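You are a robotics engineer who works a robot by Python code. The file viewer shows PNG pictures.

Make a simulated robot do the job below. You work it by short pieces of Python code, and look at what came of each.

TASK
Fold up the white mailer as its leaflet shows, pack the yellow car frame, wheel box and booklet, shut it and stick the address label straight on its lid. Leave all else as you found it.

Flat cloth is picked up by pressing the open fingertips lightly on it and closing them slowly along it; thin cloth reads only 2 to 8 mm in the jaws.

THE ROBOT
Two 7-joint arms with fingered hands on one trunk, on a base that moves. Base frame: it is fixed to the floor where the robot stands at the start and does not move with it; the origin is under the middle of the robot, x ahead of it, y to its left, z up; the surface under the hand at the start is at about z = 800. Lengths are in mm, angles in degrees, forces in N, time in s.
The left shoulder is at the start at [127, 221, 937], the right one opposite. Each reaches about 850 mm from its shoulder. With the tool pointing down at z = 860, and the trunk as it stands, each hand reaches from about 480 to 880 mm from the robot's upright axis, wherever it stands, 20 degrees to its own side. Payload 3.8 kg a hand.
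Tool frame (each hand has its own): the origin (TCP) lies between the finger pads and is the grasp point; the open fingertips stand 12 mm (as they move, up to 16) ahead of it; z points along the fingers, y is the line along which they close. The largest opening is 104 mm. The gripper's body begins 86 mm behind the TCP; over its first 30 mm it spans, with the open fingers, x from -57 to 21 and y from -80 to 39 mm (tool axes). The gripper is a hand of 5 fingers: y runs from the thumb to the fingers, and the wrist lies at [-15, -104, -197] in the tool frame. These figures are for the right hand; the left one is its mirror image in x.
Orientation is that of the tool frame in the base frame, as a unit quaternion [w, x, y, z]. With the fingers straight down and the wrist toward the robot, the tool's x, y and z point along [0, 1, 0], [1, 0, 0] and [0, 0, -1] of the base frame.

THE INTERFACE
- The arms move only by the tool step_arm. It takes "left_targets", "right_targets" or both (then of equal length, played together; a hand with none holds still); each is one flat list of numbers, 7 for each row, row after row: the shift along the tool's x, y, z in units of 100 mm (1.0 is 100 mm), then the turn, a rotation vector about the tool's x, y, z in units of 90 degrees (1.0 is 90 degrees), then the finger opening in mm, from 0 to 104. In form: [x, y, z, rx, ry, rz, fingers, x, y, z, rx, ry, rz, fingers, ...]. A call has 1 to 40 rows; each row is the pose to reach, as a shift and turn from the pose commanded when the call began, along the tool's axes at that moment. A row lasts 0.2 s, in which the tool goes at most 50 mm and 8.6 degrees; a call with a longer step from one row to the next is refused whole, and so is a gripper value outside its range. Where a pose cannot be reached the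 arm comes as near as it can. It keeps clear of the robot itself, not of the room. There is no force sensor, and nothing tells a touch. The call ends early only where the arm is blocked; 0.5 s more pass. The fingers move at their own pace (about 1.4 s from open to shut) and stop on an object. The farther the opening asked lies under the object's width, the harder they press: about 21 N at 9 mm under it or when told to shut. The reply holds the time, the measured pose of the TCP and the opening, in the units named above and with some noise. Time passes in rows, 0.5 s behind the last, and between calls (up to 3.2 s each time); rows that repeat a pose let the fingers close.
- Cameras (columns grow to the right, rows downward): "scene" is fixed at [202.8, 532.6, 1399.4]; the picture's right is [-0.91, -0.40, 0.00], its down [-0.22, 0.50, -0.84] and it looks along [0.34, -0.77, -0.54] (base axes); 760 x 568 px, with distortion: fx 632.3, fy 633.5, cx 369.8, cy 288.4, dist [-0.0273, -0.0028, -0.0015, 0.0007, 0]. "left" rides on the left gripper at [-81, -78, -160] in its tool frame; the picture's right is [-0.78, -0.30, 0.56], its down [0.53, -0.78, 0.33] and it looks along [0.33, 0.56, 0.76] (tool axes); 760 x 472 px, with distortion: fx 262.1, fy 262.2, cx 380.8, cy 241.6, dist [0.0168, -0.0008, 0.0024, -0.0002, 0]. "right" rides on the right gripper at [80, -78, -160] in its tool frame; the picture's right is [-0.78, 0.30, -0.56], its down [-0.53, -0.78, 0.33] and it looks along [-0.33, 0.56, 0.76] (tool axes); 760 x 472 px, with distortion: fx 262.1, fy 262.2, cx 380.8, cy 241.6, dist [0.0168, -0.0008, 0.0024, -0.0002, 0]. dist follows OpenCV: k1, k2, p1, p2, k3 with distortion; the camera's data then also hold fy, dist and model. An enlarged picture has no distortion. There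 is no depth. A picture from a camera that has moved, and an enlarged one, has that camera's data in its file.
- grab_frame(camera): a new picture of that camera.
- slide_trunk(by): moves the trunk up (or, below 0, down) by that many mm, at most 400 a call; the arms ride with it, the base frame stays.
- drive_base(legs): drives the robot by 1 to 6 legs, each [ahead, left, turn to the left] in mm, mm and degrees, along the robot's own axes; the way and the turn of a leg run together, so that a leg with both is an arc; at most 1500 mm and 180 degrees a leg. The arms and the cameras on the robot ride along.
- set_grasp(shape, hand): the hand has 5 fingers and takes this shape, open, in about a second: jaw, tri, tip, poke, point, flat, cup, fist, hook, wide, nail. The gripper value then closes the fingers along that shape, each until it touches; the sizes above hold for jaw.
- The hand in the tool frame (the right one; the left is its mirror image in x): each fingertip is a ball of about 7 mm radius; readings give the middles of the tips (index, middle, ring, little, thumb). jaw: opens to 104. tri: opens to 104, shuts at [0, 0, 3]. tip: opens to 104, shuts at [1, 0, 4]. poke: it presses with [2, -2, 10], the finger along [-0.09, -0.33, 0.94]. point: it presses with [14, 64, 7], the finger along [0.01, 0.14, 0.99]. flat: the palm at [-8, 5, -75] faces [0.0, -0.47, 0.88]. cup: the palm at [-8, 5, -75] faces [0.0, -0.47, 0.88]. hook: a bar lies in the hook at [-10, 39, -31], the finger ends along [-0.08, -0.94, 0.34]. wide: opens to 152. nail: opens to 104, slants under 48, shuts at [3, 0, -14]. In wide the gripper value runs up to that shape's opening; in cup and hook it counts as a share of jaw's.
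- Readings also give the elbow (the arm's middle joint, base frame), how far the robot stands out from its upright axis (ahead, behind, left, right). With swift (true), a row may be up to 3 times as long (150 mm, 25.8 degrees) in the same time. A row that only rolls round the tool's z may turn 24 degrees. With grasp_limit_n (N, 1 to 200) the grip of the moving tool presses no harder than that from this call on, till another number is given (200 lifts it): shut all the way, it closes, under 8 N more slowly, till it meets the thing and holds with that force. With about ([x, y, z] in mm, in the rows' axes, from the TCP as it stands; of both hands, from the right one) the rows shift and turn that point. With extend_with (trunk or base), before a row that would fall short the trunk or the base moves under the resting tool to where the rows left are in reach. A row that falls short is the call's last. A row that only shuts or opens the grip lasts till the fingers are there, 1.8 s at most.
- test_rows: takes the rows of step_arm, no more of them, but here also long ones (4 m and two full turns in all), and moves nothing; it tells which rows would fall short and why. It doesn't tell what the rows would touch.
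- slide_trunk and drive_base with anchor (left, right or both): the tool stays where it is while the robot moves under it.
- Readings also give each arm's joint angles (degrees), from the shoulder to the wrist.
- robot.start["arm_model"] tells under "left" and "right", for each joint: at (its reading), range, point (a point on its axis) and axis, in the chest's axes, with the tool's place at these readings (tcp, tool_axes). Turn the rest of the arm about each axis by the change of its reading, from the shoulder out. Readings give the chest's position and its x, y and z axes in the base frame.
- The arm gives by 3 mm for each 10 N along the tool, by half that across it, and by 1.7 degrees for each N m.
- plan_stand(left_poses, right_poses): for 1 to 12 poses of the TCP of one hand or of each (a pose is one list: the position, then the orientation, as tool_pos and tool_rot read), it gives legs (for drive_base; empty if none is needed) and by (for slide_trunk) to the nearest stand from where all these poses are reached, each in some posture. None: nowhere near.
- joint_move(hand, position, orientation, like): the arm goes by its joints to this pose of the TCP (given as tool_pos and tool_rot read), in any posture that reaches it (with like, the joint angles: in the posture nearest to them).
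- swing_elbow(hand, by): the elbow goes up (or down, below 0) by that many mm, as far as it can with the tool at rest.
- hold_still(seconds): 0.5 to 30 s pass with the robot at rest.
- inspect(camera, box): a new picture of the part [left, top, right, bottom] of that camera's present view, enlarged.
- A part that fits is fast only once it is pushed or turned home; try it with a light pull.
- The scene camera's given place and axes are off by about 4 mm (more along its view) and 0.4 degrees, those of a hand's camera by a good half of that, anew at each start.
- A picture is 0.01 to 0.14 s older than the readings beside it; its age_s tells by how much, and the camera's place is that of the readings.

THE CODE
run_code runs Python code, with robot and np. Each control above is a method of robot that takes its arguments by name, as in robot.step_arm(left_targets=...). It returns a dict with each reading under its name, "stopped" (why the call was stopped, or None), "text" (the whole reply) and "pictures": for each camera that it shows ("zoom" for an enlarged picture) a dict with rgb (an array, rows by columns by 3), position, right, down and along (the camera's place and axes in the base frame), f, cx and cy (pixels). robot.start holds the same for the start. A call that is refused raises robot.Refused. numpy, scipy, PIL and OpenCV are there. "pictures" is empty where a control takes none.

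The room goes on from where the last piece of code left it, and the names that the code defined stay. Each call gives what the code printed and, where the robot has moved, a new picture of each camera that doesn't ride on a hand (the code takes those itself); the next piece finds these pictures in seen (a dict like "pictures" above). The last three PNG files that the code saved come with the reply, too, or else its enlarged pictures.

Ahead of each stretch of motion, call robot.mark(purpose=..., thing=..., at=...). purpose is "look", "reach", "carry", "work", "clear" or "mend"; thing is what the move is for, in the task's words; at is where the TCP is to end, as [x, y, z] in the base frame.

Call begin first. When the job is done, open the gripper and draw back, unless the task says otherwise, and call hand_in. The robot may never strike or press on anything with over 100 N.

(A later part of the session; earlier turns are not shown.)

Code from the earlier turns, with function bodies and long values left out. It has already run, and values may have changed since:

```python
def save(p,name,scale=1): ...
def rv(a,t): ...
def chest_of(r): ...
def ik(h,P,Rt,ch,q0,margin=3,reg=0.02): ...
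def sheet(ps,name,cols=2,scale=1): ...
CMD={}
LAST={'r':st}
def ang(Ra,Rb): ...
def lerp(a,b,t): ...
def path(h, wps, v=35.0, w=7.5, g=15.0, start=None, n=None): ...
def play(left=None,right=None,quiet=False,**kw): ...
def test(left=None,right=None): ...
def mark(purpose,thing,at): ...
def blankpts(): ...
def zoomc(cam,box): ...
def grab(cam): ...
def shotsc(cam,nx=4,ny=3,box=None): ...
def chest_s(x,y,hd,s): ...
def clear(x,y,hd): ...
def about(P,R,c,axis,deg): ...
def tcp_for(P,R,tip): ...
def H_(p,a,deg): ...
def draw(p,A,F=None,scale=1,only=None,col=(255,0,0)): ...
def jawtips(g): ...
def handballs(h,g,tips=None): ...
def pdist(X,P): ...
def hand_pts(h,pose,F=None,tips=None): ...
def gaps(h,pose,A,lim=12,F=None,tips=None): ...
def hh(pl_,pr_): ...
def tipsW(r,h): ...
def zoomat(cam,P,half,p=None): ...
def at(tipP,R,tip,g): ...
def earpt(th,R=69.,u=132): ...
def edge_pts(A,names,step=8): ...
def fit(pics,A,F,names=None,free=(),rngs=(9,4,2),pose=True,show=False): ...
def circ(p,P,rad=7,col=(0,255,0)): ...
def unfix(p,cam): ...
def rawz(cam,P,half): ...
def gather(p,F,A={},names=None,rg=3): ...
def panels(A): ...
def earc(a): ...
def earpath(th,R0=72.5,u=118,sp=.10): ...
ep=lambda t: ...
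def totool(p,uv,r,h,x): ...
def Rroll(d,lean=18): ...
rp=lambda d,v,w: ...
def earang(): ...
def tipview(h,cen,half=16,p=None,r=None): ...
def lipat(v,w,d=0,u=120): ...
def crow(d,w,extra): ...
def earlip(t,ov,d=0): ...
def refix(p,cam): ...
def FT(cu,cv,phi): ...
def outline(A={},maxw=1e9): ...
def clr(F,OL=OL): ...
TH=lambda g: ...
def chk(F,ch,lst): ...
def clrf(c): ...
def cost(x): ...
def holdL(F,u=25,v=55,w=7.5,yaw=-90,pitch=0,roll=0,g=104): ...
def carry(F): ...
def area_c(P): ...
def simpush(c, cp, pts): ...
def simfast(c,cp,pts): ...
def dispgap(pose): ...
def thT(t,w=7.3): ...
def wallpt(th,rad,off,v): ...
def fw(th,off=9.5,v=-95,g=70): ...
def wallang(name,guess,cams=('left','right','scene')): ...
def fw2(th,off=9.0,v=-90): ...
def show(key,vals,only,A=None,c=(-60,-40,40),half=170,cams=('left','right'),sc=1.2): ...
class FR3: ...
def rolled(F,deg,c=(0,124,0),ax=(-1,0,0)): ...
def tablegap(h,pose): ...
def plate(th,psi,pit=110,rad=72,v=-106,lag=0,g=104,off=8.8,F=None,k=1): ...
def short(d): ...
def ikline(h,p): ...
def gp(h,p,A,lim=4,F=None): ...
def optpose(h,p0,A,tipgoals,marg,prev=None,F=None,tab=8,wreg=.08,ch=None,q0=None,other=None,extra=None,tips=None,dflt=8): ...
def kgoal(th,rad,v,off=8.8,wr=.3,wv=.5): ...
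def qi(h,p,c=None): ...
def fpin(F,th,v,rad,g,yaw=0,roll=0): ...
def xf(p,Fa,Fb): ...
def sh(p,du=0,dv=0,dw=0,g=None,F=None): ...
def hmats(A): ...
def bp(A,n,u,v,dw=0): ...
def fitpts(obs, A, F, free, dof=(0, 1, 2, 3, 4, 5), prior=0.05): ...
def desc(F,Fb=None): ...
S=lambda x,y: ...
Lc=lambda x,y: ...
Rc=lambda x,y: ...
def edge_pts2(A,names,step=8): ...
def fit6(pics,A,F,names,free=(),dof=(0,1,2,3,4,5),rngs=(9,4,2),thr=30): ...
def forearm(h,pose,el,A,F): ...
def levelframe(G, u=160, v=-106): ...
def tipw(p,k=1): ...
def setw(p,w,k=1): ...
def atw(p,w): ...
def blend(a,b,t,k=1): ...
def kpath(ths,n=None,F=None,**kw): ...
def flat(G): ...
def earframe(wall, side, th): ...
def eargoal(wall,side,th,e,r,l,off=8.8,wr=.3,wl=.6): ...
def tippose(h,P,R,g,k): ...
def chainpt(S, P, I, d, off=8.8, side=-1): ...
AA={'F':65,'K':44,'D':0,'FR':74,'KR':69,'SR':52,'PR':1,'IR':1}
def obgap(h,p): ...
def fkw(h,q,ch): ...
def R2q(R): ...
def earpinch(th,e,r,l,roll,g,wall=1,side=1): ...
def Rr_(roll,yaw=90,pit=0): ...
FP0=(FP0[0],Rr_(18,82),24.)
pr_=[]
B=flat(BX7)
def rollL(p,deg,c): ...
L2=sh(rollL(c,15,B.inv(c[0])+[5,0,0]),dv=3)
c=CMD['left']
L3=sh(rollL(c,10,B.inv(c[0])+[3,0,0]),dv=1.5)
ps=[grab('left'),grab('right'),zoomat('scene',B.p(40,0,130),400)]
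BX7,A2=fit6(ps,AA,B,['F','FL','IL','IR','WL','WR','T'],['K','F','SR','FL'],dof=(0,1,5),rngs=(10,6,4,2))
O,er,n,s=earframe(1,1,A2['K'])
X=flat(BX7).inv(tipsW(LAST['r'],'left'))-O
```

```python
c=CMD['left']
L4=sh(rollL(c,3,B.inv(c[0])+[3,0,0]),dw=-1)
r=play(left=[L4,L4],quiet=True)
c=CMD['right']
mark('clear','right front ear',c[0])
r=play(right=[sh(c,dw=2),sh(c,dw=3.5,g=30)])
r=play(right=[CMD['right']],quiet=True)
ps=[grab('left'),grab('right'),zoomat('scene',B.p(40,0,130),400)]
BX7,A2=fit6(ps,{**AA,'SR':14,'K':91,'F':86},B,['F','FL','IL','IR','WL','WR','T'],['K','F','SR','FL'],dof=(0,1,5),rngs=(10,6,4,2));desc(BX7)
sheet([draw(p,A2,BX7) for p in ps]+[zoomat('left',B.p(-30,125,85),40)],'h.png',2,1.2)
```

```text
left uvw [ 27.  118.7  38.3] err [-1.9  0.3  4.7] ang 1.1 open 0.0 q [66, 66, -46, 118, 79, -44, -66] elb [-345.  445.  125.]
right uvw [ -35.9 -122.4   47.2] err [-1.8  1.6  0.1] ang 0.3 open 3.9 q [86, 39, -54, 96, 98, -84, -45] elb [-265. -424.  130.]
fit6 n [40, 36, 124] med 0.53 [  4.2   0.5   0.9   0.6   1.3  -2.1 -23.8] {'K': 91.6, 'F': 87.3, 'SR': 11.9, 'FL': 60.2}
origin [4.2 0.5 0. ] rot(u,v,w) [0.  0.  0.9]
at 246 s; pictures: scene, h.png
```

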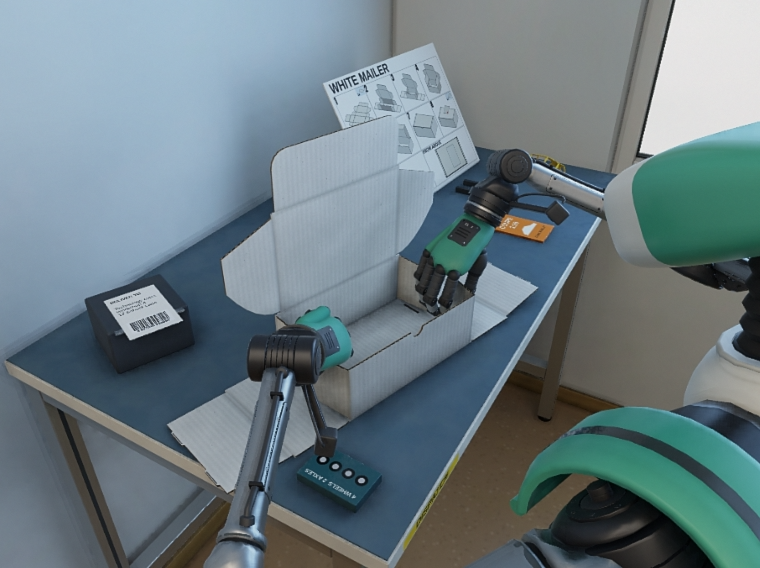

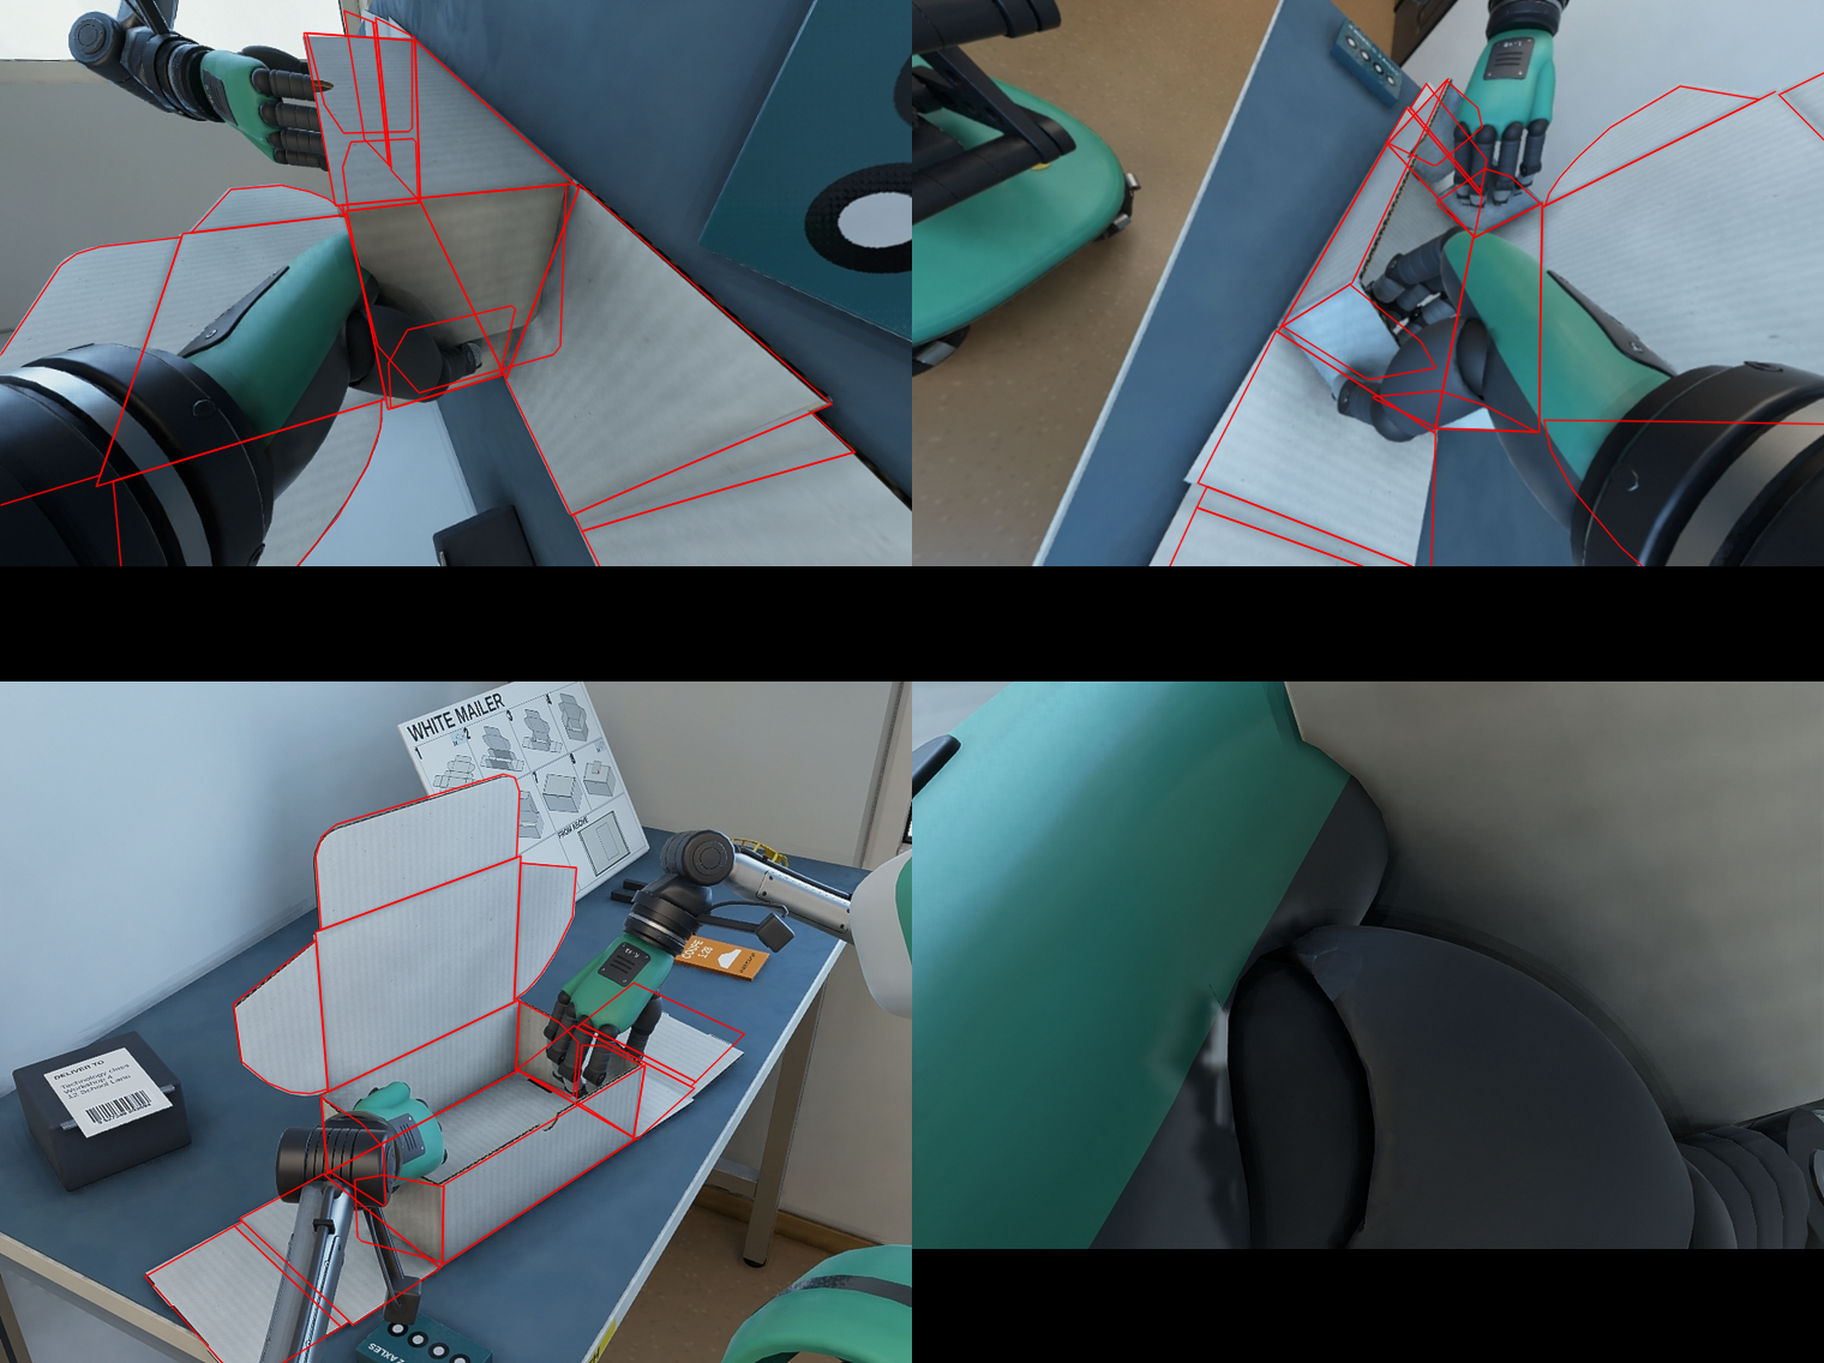

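```python
B=flat(BX7);AA.update({'K':91,'F':87.5,'SR':6,'FL':88,'KL':93,'FR':80,'KR':75})
ims=[]
for p in (ps[1],ps[2],zoomat('scene',B.p(10,-190,30),140)):
    q=dict(p)
    for a,col in zip((2,6,10),((255,0,0),(0,255,0),(0,0,255))): q['rgb']=draw(q,{**AA,'SR':a},B,only=['SR','IR','KR','FR'],col=col)
    ims.append(q['rgb'])
sheet(ims,'h.png',2,1.2)
ch=chest_of(LAST['r']);q=np.array(LAST['r']['right_joint angles'],float)
FE2=[]
for e,yaw,pit,g in((88,92,12,44),(105,92,20,50),(125,96,26,50),(143,100,27,50),(159,104,27,50)):
    Pg,Wt=eargoal(-1,-1,87,e,56,52);p=tippose('right',Pg,B.ori(yaw,pit),g,4);A={**AA,'FR':e};q,e_,a,el=ik('right',p[0],p[1],ch,q)
    print(e,Pg.round(),gp('right',p,A,10),hh(CMD['left'],p)[0],q.round().astype(int).tolist(),round(e_+3*a));FE2.append(p)
KE2=[]
for e,off,yaw,pit,roll,g in((72,20,88,22,28,54),(75,8.8,88,22,28,54),(90,8.8,90,22,30,54),(110,8.8,94,22,32,54),(130,8.8,100,22,36,50),(146,8.8,106,22,40,46),(160,8.8,110,22,44,44)):
    Pg,Wt=eargoal(1,-1,90,e,56,52,off=off);p0=tippose('right',Pg,Rr_(roll,yaw,pit),g,4);A={**AA,'KR':e,'FR':88}
    p=optpose('right',p0,A,[(4,Pg,np.eye(3)*2)],{'KR':-1,'K':7,'D':9,'WR':9,'FR':4},wreg=.3,other=('left',CMD['left']))
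    q,e_,a,el=ik('right',p[0],p[1],ch,q)
    print(e,Pg.round(),gp('right',p,A,10),hh(CMD['left'],p)[0],q.round().astype(int).tolist(),round(e_+3*a),'d%.0f'%ang(p[1],p0[1]));KE2.append(p)
```

```text
88 [ -31. -132.   60.] {'th-FR': -1} 122 [84, 36, -49, 89, 106, -82, -49] 0
105 [ -30. -116.   60.] {'th-FR': -1} 110 [80, 35, -46, 89, 110, -78, -51] 0
125 [-35. -98.  60.] {'th-FR': -1} 96 [78, 33, -44, 87, 114, -78, -56] 0
143 [-44. -85.  60.] {'th-FR': -1} 85 [78, 31, -44, 86, 115, -80, -58] 0
159 [-55. -76.  59.] {'f0-F': -1, 'th-FR': -1} 80 [78, 30, -45, 87, 116, -82, -59] 0
72 [  36. -156.   58.] {} 147 [72, 41, -39, 93, 103, -64, -74] 0 d0
75 [  31. -143.   58.] {'th-KR': 0} 134 [72, 40, -40, 95, 102, -63, -72] 0 d0
90 [  27. -130.   58.] {'th-KR': -1} 120 [72, 40, -40, 97, 101, -63, -73] 0 d0
110 [  27. -111.   58.] {'th-FR': 8, 'th-KR': -1} 102 [73, 37, -42, 96, 100, -64, -75] 0 d0
130 [ 34. -94.  58.] {'th-KR': -1} 88 [76, 34, -44, 94, 99, -66, -81] 0 d0
146 [ 43. -83.  58.] {'th-KR': -1} 78 [78, 32, -46, 91, 97, -69, -87] 0 d0
160 [ 53. -75.  58.] {'th-KR': -2} 71 [80, 30, -47, 88, 96, -70, -91] 0 d0
at 246 s; pictures: h.png
```

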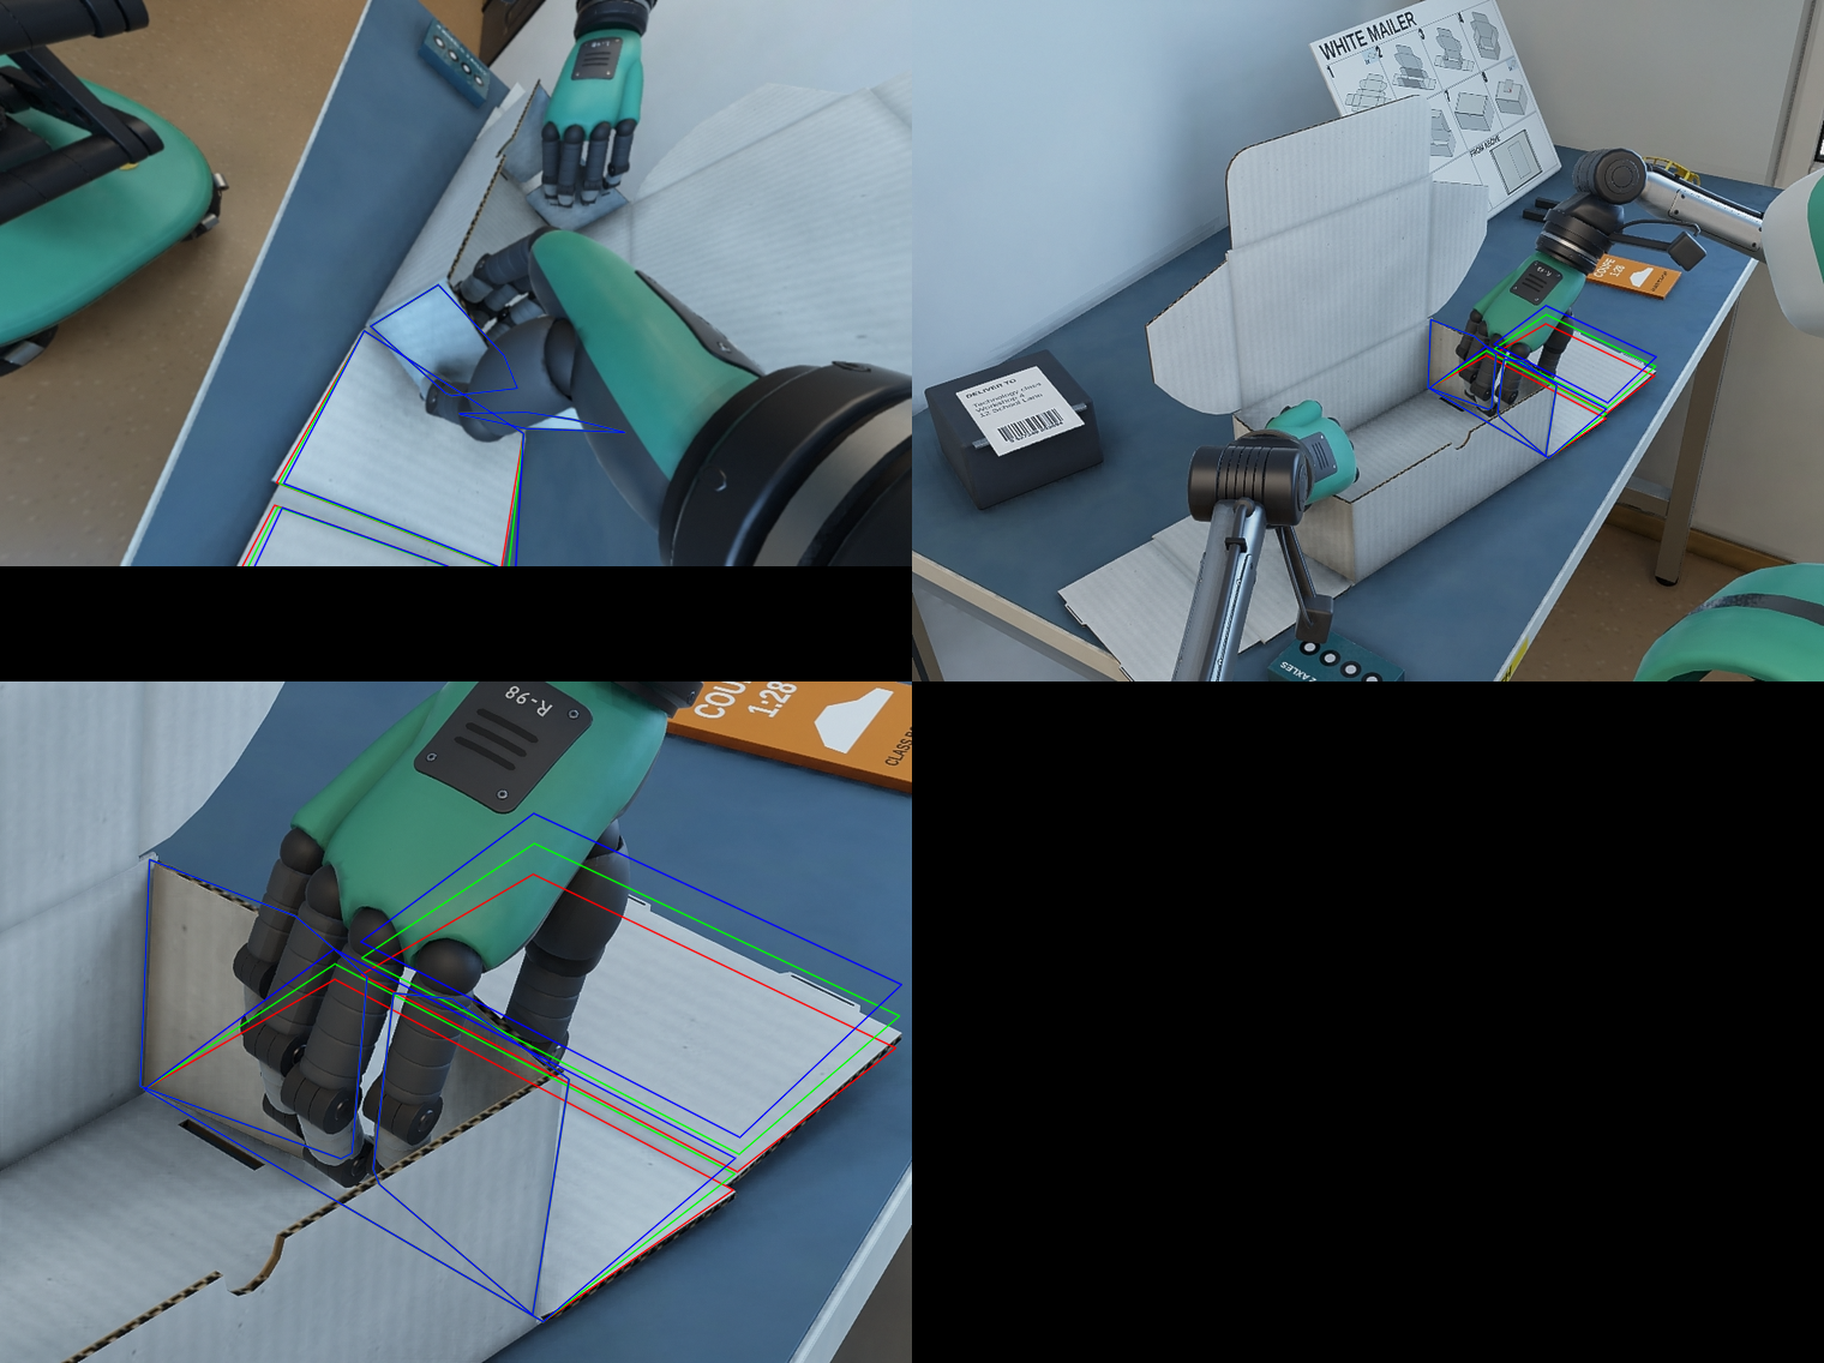

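```python
print(AA)
print(desc(B))
print(len(FE2),len(KE2))
for p in FE2: print(np.round(B.inv(p[0]),1),p[2])
print()
for p in KE2: print(np.round(B.inv(p[0]),1),p[2])
print(CMD)
```

```text
{'F': 87.5, 'K': 91, 'D': 0, 'FR': 80, 'KR': 75, 'SR': 6, 'PR': 1, 'IR': 1, 'FL': 88, 'KL': 93}
origin [0. 0. 0.] rot(u,v,w) [0. 0. 0.]
None
5 7
[ -31.6 -102.8   69. ] 44
[-30.8 -85.9  73.9] 50
[-37.6 -70.   76.7] 50
[-48.9 -56.9  76.8] 50
[-62.3 -48.2  76.2] 50

[  29.8 -124.6   71.7] 54
[  25.1 -111.5   71.7] 54
[ 19.6 -98.3  70.9] 54
[ 17.4 -80.   69.5] 54
[ 21.  -65.1  66.5] 50
[ 28.1 -56.1  63.4] 46
[ 37.2 -49.9  61. ] 44
{'left': (array([564.71867206, -52.87133629, 833.62795237]), array([[ 0.55404203, -0.47278571,  0.6852088 ],
       [-0.3289273 , -0.88043506, -0.34152737],
       [ 0.76475111, -0.03616336, -0.64331015]]), 0.0), 'right': (array([ 407.49210493, -247.833654  ,  847.1       ]), array([[-0.92641649,  0.37113508,  0.06333433],
       [ 0.3699998 ,  0.92857171, -0.02923573],
       [-0.06966087, -0.00365077, -0.99756405]]), 30)}
at 246 s; pictures: none, as the robot has not moved
```

```python
ps=[grab('scene'),grab('left'),grab('right')]
save(ps[0],'s.png',1.5); save(ps[1],'l.png',1.5); save(ps[2],'r.png',1.5)
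import dis
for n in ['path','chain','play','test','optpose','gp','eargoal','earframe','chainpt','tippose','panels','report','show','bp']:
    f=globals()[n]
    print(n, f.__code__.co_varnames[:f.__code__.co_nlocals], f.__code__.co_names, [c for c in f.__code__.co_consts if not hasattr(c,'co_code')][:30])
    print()
```

```text
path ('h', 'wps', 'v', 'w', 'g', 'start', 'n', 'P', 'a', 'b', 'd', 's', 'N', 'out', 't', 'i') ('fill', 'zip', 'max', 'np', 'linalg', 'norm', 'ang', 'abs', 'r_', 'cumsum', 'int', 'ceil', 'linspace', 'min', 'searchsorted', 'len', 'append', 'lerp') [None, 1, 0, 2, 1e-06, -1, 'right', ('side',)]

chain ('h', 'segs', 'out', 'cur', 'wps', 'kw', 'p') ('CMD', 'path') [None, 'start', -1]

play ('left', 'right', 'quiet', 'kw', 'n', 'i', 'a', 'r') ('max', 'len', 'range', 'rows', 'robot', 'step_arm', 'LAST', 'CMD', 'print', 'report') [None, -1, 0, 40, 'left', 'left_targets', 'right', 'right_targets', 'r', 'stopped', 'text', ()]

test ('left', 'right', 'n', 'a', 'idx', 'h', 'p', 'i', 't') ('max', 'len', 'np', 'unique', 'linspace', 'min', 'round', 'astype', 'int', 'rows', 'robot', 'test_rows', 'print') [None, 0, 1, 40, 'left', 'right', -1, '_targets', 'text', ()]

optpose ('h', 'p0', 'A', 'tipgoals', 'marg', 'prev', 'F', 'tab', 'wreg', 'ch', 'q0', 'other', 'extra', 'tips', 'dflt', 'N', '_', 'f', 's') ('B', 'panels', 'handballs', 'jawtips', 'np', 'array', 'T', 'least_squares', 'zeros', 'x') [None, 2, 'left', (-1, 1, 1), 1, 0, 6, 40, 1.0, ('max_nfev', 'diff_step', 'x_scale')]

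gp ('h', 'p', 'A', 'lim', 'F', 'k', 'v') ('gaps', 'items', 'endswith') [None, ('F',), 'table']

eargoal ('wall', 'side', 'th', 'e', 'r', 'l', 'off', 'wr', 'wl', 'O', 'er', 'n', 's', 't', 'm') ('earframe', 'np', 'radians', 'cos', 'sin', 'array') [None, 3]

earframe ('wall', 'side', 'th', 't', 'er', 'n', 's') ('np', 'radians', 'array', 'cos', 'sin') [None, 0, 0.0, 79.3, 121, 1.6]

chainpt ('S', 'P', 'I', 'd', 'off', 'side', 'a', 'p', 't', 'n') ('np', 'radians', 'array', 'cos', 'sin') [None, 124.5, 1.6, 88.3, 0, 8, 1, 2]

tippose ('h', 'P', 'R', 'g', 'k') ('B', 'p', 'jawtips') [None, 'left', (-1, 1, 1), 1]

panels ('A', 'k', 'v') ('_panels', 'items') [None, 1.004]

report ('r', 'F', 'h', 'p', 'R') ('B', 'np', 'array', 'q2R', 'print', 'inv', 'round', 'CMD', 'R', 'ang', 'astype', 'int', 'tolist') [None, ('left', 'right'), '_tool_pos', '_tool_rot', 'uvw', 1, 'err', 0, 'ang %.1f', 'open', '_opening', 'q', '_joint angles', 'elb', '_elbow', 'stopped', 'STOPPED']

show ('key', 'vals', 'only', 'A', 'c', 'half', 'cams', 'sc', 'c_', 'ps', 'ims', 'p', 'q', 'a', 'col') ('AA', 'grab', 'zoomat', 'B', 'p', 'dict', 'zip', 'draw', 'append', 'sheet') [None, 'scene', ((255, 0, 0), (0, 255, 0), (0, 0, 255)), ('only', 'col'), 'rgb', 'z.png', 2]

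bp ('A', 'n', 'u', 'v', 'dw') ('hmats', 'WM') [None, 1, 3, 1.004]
at 246 s; pictures: s.png, l.png, r.png
```

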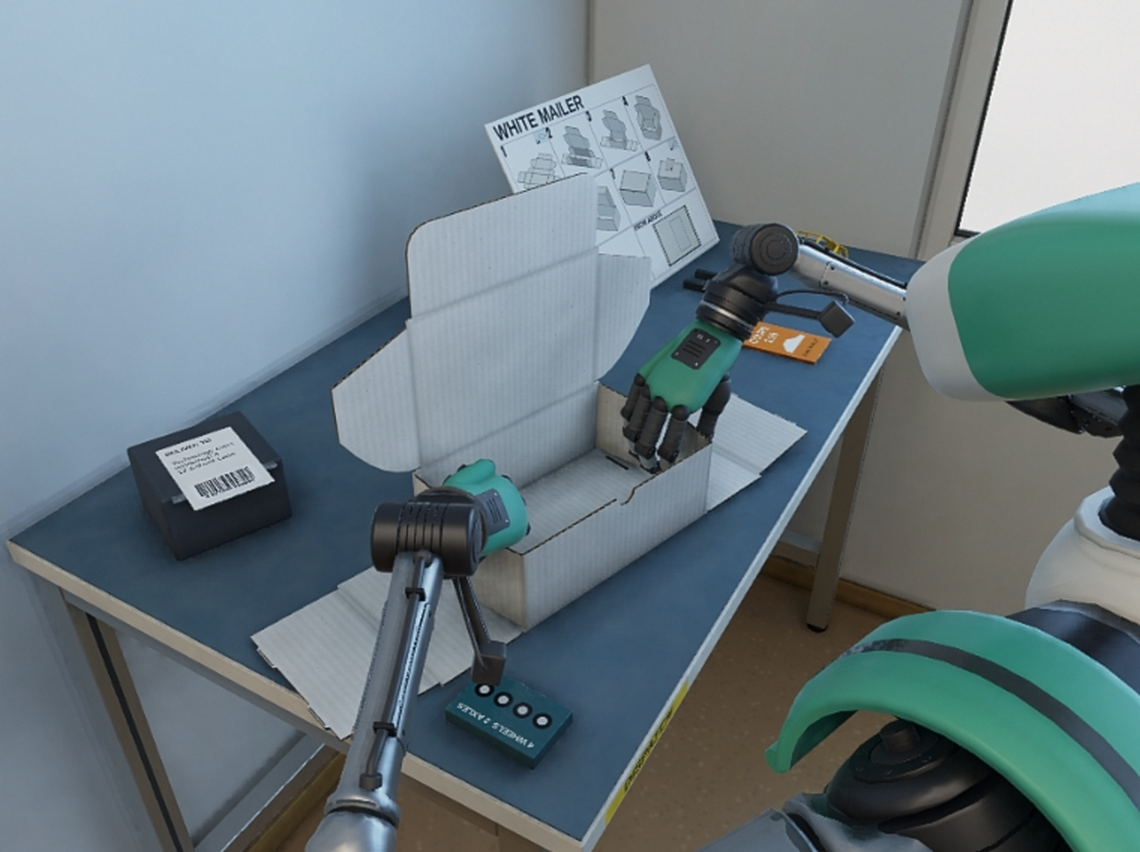

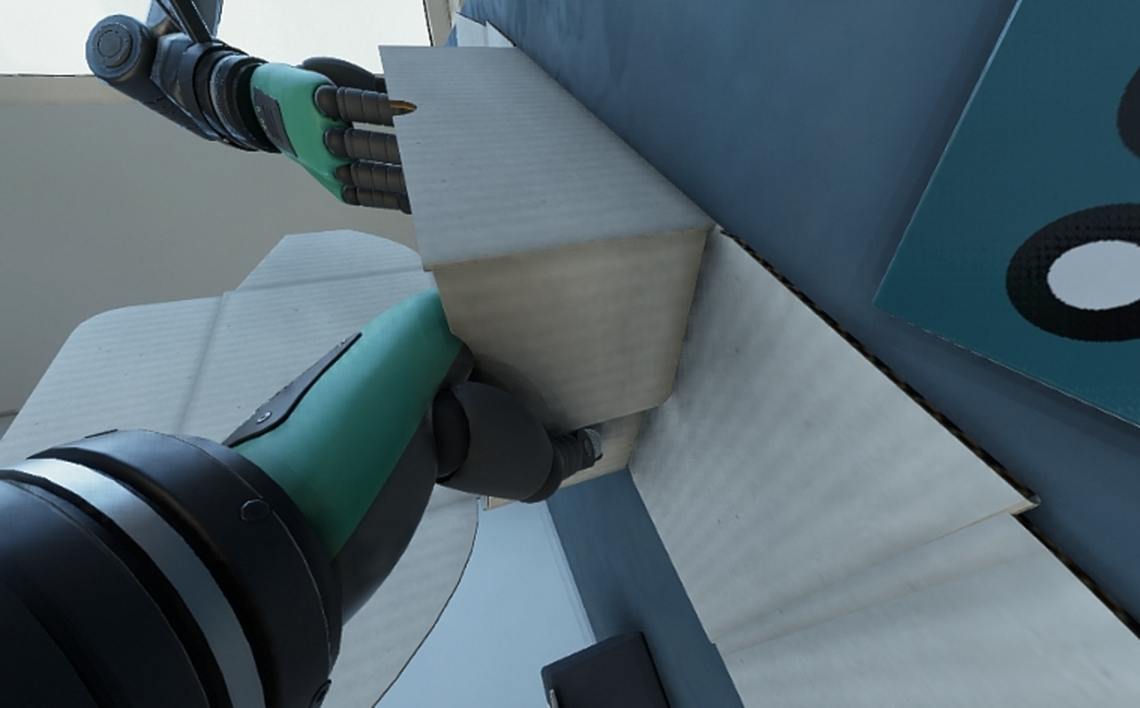

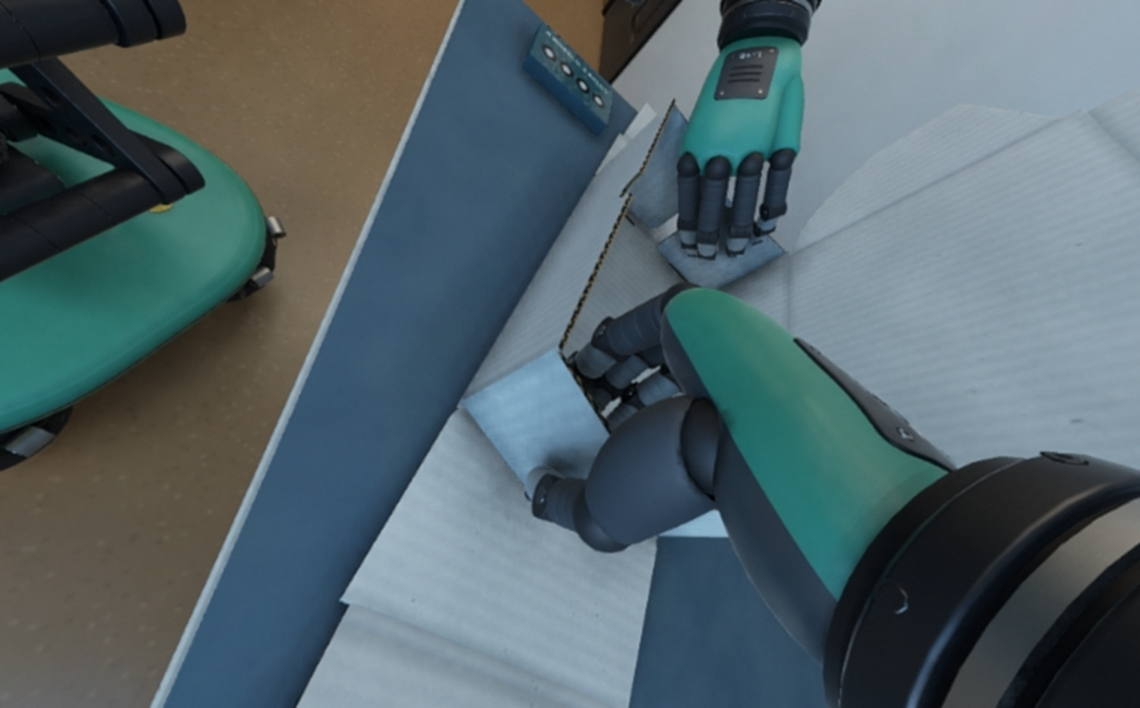

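```python
def ypr(R,F=None):
    F=F or B
    Rb=F.R.T@R if not callable(F.R) else None
    return Rb
print(type(B.R), B.R, B.__dict__.keys())
def pinfo(h,p,F=None):
    F=F or B
    Rb=F.R.T@p[1]
    y=Rb[:,1]; z=Rb[:,2]
    T_=jawtips(p[2])*(np.array([-1,1,1]) if h=='left' else 1)
    tips=np.array([F.inv(p[0]+p[1]@t) for t in T_])
    return 'P',np.round(F.inv(p[0])).tolist(),'head',round(np.degrees(np.arctan2(y[1],y[0]))),'y',np.round(y,2).tolist(),'z',np.round(z,2).tolist(),'g',p[2],'thumb',np.round(tips[4]).tolist(),'idx',np.round(tips[0]).tolist(),'mid',np.round(tips[1]).tolist()
for p in [CMD['right']]+FE2+KE2: print(*pinfo('right',p))
print(np.round(jawtips(30)),np.round(jawtips(60)))
for p,th in zip(FE2,[88,105,125,143,159]):
    A=dict(AA);A['FR']=th
    print(th,gp('right',p,A,4))
```

```text
<class 'numpy.ndarray'> [[ 0.91756603  0.39758342  0.        ]
 [-0.39758342  0.91756603  0.        ]
 [ 0.          0.          1.        ]] dict_keys(['O', 'ang', 'R'])
P [-40.0, -124.0, 47.0] head 92 y [-0.03, 1.0, -0.0] z [0.07, -0.0, -1.0] g 30 thumb [-39.0, -147.0, 44.0] idx [-47.0, -102.0, 43.0] mid [-30.0, -102.0, 44.0]
P [-32.0, -103.0, 69.0] head 92 y [-0.03, 0.98, 0.21] z [-0.01, 0.21, -0.98] g 44 thumb [-31.0, -132.0, 60.0] idx [-39.0, -74.0, 72.0] mid [-22.0, -73.0, 71.0]
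P [-31.0, -86.0, 74.0] head 92 y [-0.03, 0.94, 0.34] z [-0.01, 0.34, -0.94] g 50 thumb [-30.0, -116.0, 60.0] idx [-38.0, -55.0, 82.0] mid [-21.0, -54.0, 81.0]
P [-38.0, -70.0, 77.0] head 96 y [-0.09, 0.89, 0.44] z [-0.05, 0.44, -0.9] g 50 thumb [-35.0, -98.0, 60.0] idx [-47.0, -40.0, 88.0] mid [-30.0, -38.0, 87.0]
P [-49.0, -57.0, 77.0] head 100 y [-0.15, 0.88, 0.45] z [-0.08, 0.45, -0.89] g 50 thumb [-44.0, -85.0, 60.0] idx [-60.0, -28.0, 88.0] mid [-43.0, -25.0, 88.0]
P [-62.0, -48.0, 76.0] head 104 y [-0.22, 0.86, 0.45] z [-0.11, 0.44, -0.89] g 50 thumb [-55.0, -76.0, 59.0] idx [-75.0, -20.0, 88.0] mid [-59.0, -16.0, 87.0]
P [30.0, -125.0, 72.0] head 99 y [-0.15, 0.93, 0.35] z [0.45, 0.37, -0.81] g 54 thumb [36.0, -156.0, 58.0] idx [21.0, -92.0, 78.0] mid [36.0, -92.0, 85.0]
P [25.0, -111.0, 72.0] head 99 y [-0.15, 0.93, 0.35] z [0.45, 0.37, -0.81] g 54 thumb [31.0, -143.0, 58.0] idx [16.0, -78.0, 78.0] mid [32.0, -79.0, 85.0]
P [20.0, -98.0, 71.0] head 101 y [-0.19, 0.93, 0.32] z [0.46, 0.37, -0.8] g 54 thumb [27.0, -130.0, 58.0] idx [10.0, -65.0, 76.0] mid [25.0, -65.0, 84.0]
P [17.0, -80.0, 70.0] head 105 y [-0.25, 0.92, 0.28] z [0.47, 0.37, -0.8] g 54 thumb [27.0, -111.0, 58.0] idx [5.0, -48.0, 73.0] mid [20.0, -46.0, 82.0]
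P [21.0, -65.0, 66.0] head 111 y [-0.35, 0.91, 0.21] z [0.49, 0.37, -0.79] g 50 thumb [34.0, -94.0, 58.0] idx [7.0, -36.0, 67.0] mid [21.0, -33.0, 76.0]
P [28.0, -56.0, 63.0] head 116 y [-0.44, 0.89, 0.12] z [0.52, 0.36, -0.78] g 46 thumb [43.0, -83.0, 58.0] idx [12.0, -30.0, 61.0] mid [25.0, -25.0, 71.0]
P [37.0, -50.0, 61.0] head 119 y [-0.49, 0.87, 0.05] z [0.55, 0.35, -0.76] g 44 thumb [53.0, -75.0, 58.0] idx [21.0, -25.0, 56.0] mid [33.0, -19.0, 67.0]
[[  6.  22.   4.]
 [-11.  22.   4.]
 [-27.  23.   0.]
 [-42.  24. -14.]
 [  0. -23.   3.]] [[  6.  37.   3.]
 [-11.  37.   4.]
 [-28.  38.   0.]
 [-43.  37. -16.]
 [  0. -38.   2.]]
88 {'th-FR': -1}
105 {'th-FR': -1}
125 {'th-FR': -1}
143 {'th-FR': -1}
159 {'f0-F': -1, 'th-FR': -1}
at 246 s; pictures: none, as the robot has not moved
```

```python
# last pose: a bit less yaw so that the index stays off the front wall
last=tippose('right',np.array([-55.5,-75.5,59.]),B.ori(99,27,0),50,4)
print(*pinfo('right',last))
A=dict(AA);A['FR']=159
print(gp('right',last,A,5))
FE3=FE2[:4]+[last]
P=path('right',FE3,v=14,w=5,g=10)
print(len(P),test(right=P)[:100])
mark('work','mailer right front ear',FE3[-1][0])
r=play(right=P+[P[-1]]*2)
ps=[grab('scene'),grab('right')]
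sheet([zoomat('scene',B.p(-30,-60,50),170),ps[1]],'z.png',2)
```

```text
P [-60.0, -48.0, 76.0] head 99 y [-0.14, 0.88, 0.45] z [-0.07, 0.45, -0.89] g 50 thumb [-56.0, -76.0, 59.0] idx [-71.0, -19.0, 88.0] mid [-54.0, -16.0, 87.0]
{'f0-F': 4, 'th-FR': -1}
every row is in reach
right fingertips at the last pose, as now bent (base frame): [[418.0, -147.0, 883.0], [435.0, -152.0, 883.0], [451.0, -158.0, 887.0], [463.0, -165.0, 898.0], [414.0, -189.0, 863.0]]
8 every row is in reach
right fingertips at the last pose, as now bent (base frame): [[418.0, -147.0, 
left uvw [ 24.7 117.8  38.2] err [-1.9  0.2  4.6] ang 1.0 open 0.0 q [66, 66, -46, 118, 79, -44, -66] elb [-341.  449.  122.]
right uvw [-60.8 -48.6  76.2] err [-0.9 -1.  -0. ] ang 0.2 open 49.9 q [77, 32, -45, 90, 115, -77, -55] elb [-274. -397.   87.]
at 249 s; pictures: scene, z.png
```

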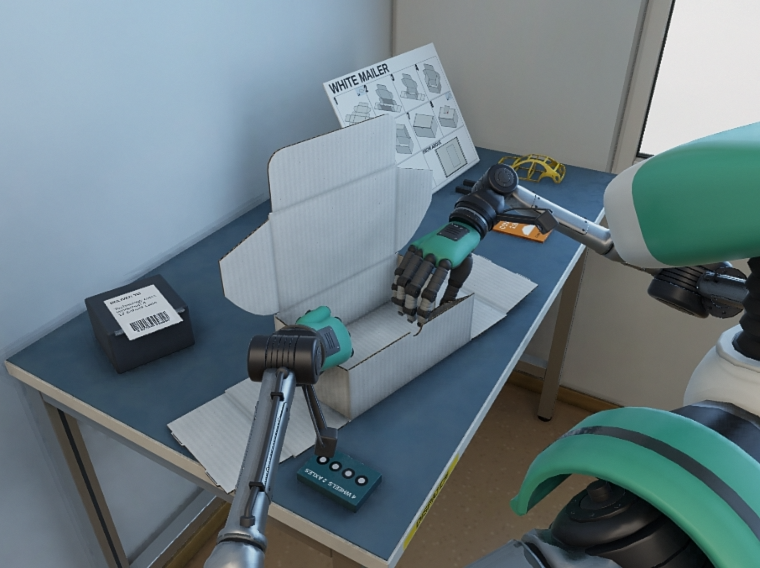

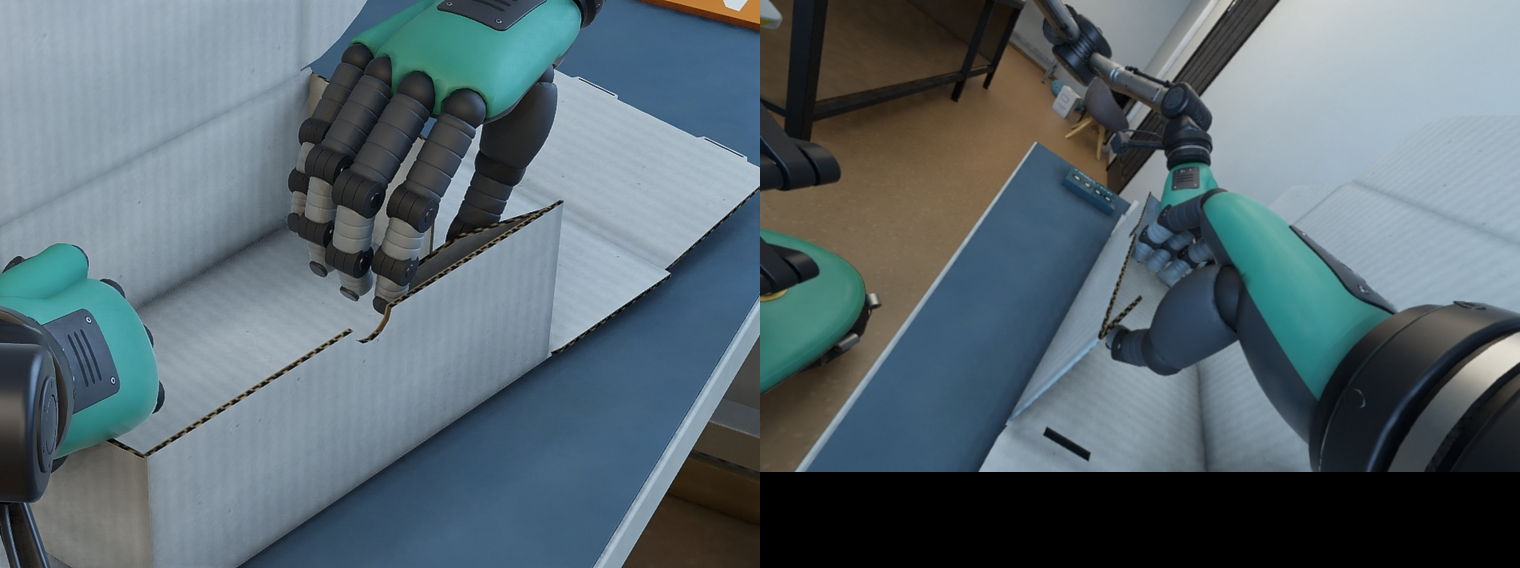

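```python
w1=tippose('right',np.array([-35,-99,60.]),B.ori(96,24,0),52,4)
w2=tippose('right',np.array([-24,-138,62.]),blend(w1,KE2[0],0.4)[1] if False else lerp(w1,KE2[0],0.4)[1],56,4)
w3=tippose('right',np.array([2,-159,61.]),lerp(w1,KE2[0],0.75)[1],58,4)
TR=path('right',[w1,w2,w3,KE2[0]],v=22,w=6,g=10)
print(len(TR))
for p in TR:
    A=dict(AA);A['FR']=90
    print(*pinfo('right',p)[10:],gp('right',p,A,5), round(hh(CMD['left'],p)))
for p,th in zip(KE2,[72,85,100,118,135,150,160]):
    A=dict(AA);A['KR']=th;A['FR']=90
    print(th,gp('right',p,A,5), round(hh(CMD['left'],p)))
```

```text
7
Traceback (most recent call last):
  File "code143", line 9, in <module>
    print(*pinfo('right',p)[10:],gp('right',p,A,5), round(hh(CMD['left'],p)))
                                                    ~~~~~^^^^^^^^^^^^^^^^^^^
TypeError: type tuple doesn't define __round__ method
at 249 s; pictures: none, as the robot has not moved
```

```python
for p in TR:
    A=dict(AA);A['FR']=90
    print(*pinfo('right',p)[10:],gp('right',p,A,5), hh(CMD['left'],p))
for p,th in zip(KE2,[72,85,100,118,135,150,160]):
    A=dict(AA);A['KR']=th;A['FR']=90
    print(th,gp('right',p,A,5), hh(CMD['left'],p))
```

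```text
thumb [-42.0, -91.0, 60.0] idx [-55.0, -32.0, 87.0] mid [-38.0, -30.0, 86.0] {'th-FR': 5} (88, np.str_('f1'), np.str_('f2'))
thumb [-32.0, -109.0, 60.0] idx [-45.0, -47.0, 87.0] mid [-28.0, -45.0, 87.0] {'th-FR': -7} (102, np.str_('f1'), np.str_('f2'))
thumb [-27.0, -128.0, 61.0] idx [-41.0, -64.0, 87.0] mid [-24.0, -63.0, 89.0] {'th-FR': -3} (120, np.str_('f1'), np.str_('f2'))
thumb [-17.0, -143.0, 62.0] idx [-32.0, -78.0, 87.0] mid [-15.0, -77.0, 90.0] {} (134, np.str_('f1'), np.str_('f1'))
thumb [-3.0, -155.0, 61.0] idx [-18.0, -88.0, 85.0] mid [-2.0, -87.0, 90.0] {} (143, np.str_('f1'), np.str_('f1'))
thumb [15.0, -158.0, 60.0] idx [0.0, -91.0, 82.0] mid [16.0, -91.0, 88.0] {} (146, np.str_('f1'), np.str_('f0'))
thumb [36.0, -156.0, 58.0] idx [21.0, -92.0, 78.0] mid [36.0, -92.0, 85.0] {} (147, np.str_('f1'), np.str_('f0'))
72 {} (147, np.str_('f1'), np.str_('f0'))
85 {} (134, np.str_('f1'), np.str_('f0'))
100 {} (120, np.str_('f1'), np.str_('f0'))
118 {} (102, np.str_('f1'), np.str_('f0'))
135 {'th-KR': 3} (88, np.str_('f2'), np.str_('f1'))
150 {'th-KR': 2} (78, np.str_('f2'), np.str_('f1'))
160 {'th-KR': -2} (71, np.str_('f2'), np.str_('f1'))
at 249 s; pictures: none, as the robot has not moved
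```

```python
mark('reach','mailer right back ear',KE2[0][0])
r=play(right=TR)
ps=[grab('scene'),grab('right')]
A=dict(AA);A['FR']=90
zs=zoomat('scene',B.p(0,-130,40),170); zr=zoomat('right',B.p(0,-130,40),150)
sheet([zs,zr,draw(zs,A),draw(zr,A)],'z.png',2)
```

```text
left uvw [ 24.7 118.   38.3] err [-1.9  0.5  4.7] ang 0.9 open 0.0 q [67, 66, -47, 118, 79, -43, -66] elb [-342.  453.  128.]
right uvw [  29.6 -123.6   71.2] err [-0.1  1.  -0.5] ang 0.1 open 53.9 q [72, 41, -40, 93, 104, -64, -74] elb [-305. -431.   85.]
at 251 s; pictures: scene, z.png
```

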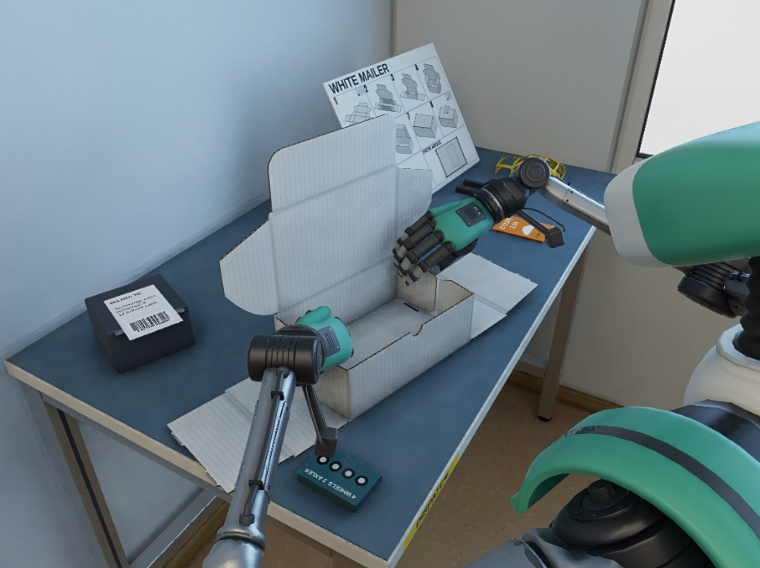

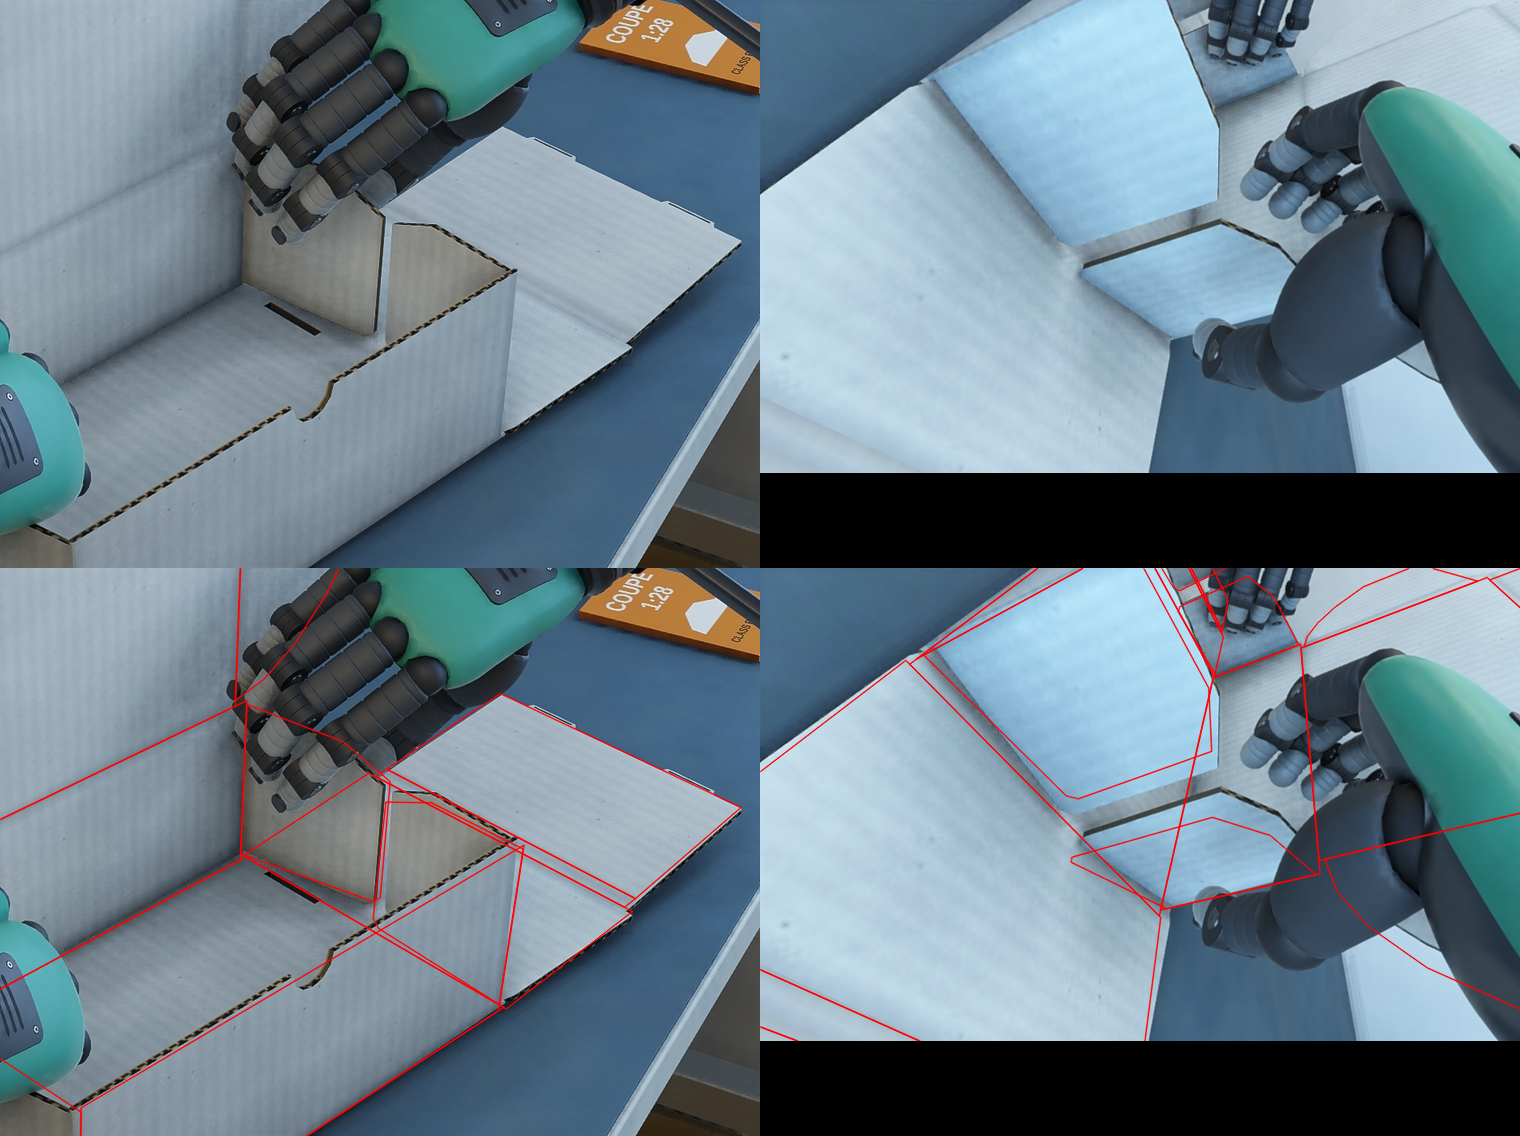

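```python
AA['FR']=87; AA['F']=89.5
P=path('right',KE2[1:],v=16,w=5,g=10)
print(len(P),test(right=P)[:30])
mark('work','mailer right back ear',KE2[-1][0])
r=play(right=P+[P[-1]]*2)
A=dict(AA);A['KR']=158
zs=zoomat('scene',B.p(20,-100,40),170); zr=zoomat('right',B.p(30,-100,40),150)
sheet([zs,zr,draw(zs,A),draw(zr,A)],'z.png',2)
```

```text
every row is in reach
right fingertips at the last pose, as now bent (base frame): [[501.0, -176.0, 856.0], [514.0, -175.0, 868.0], [524.0, -174.0, 882.0], [528.0, -173.0, 901.0], [512.0, -245.0, 858.0]]
7 every row is in reach
right fi
left uvw [ 26.3 116.9  38.1] err [-0.3 -0.6  4.5] ang 0.8 open 0.0 q [67, 66, -47, 118, 79, -43, -65] elb [-341.  453.  131.]
right uvw [ 34.4 -49.9  61.8] err [-2.7  0.   0.8] ang 0.2 open 44.5 q [80, 30, -48, 89, 96, -70, -91] elb [-262. -384.   93.]
at 252 s; pictures: scene, z.png
```

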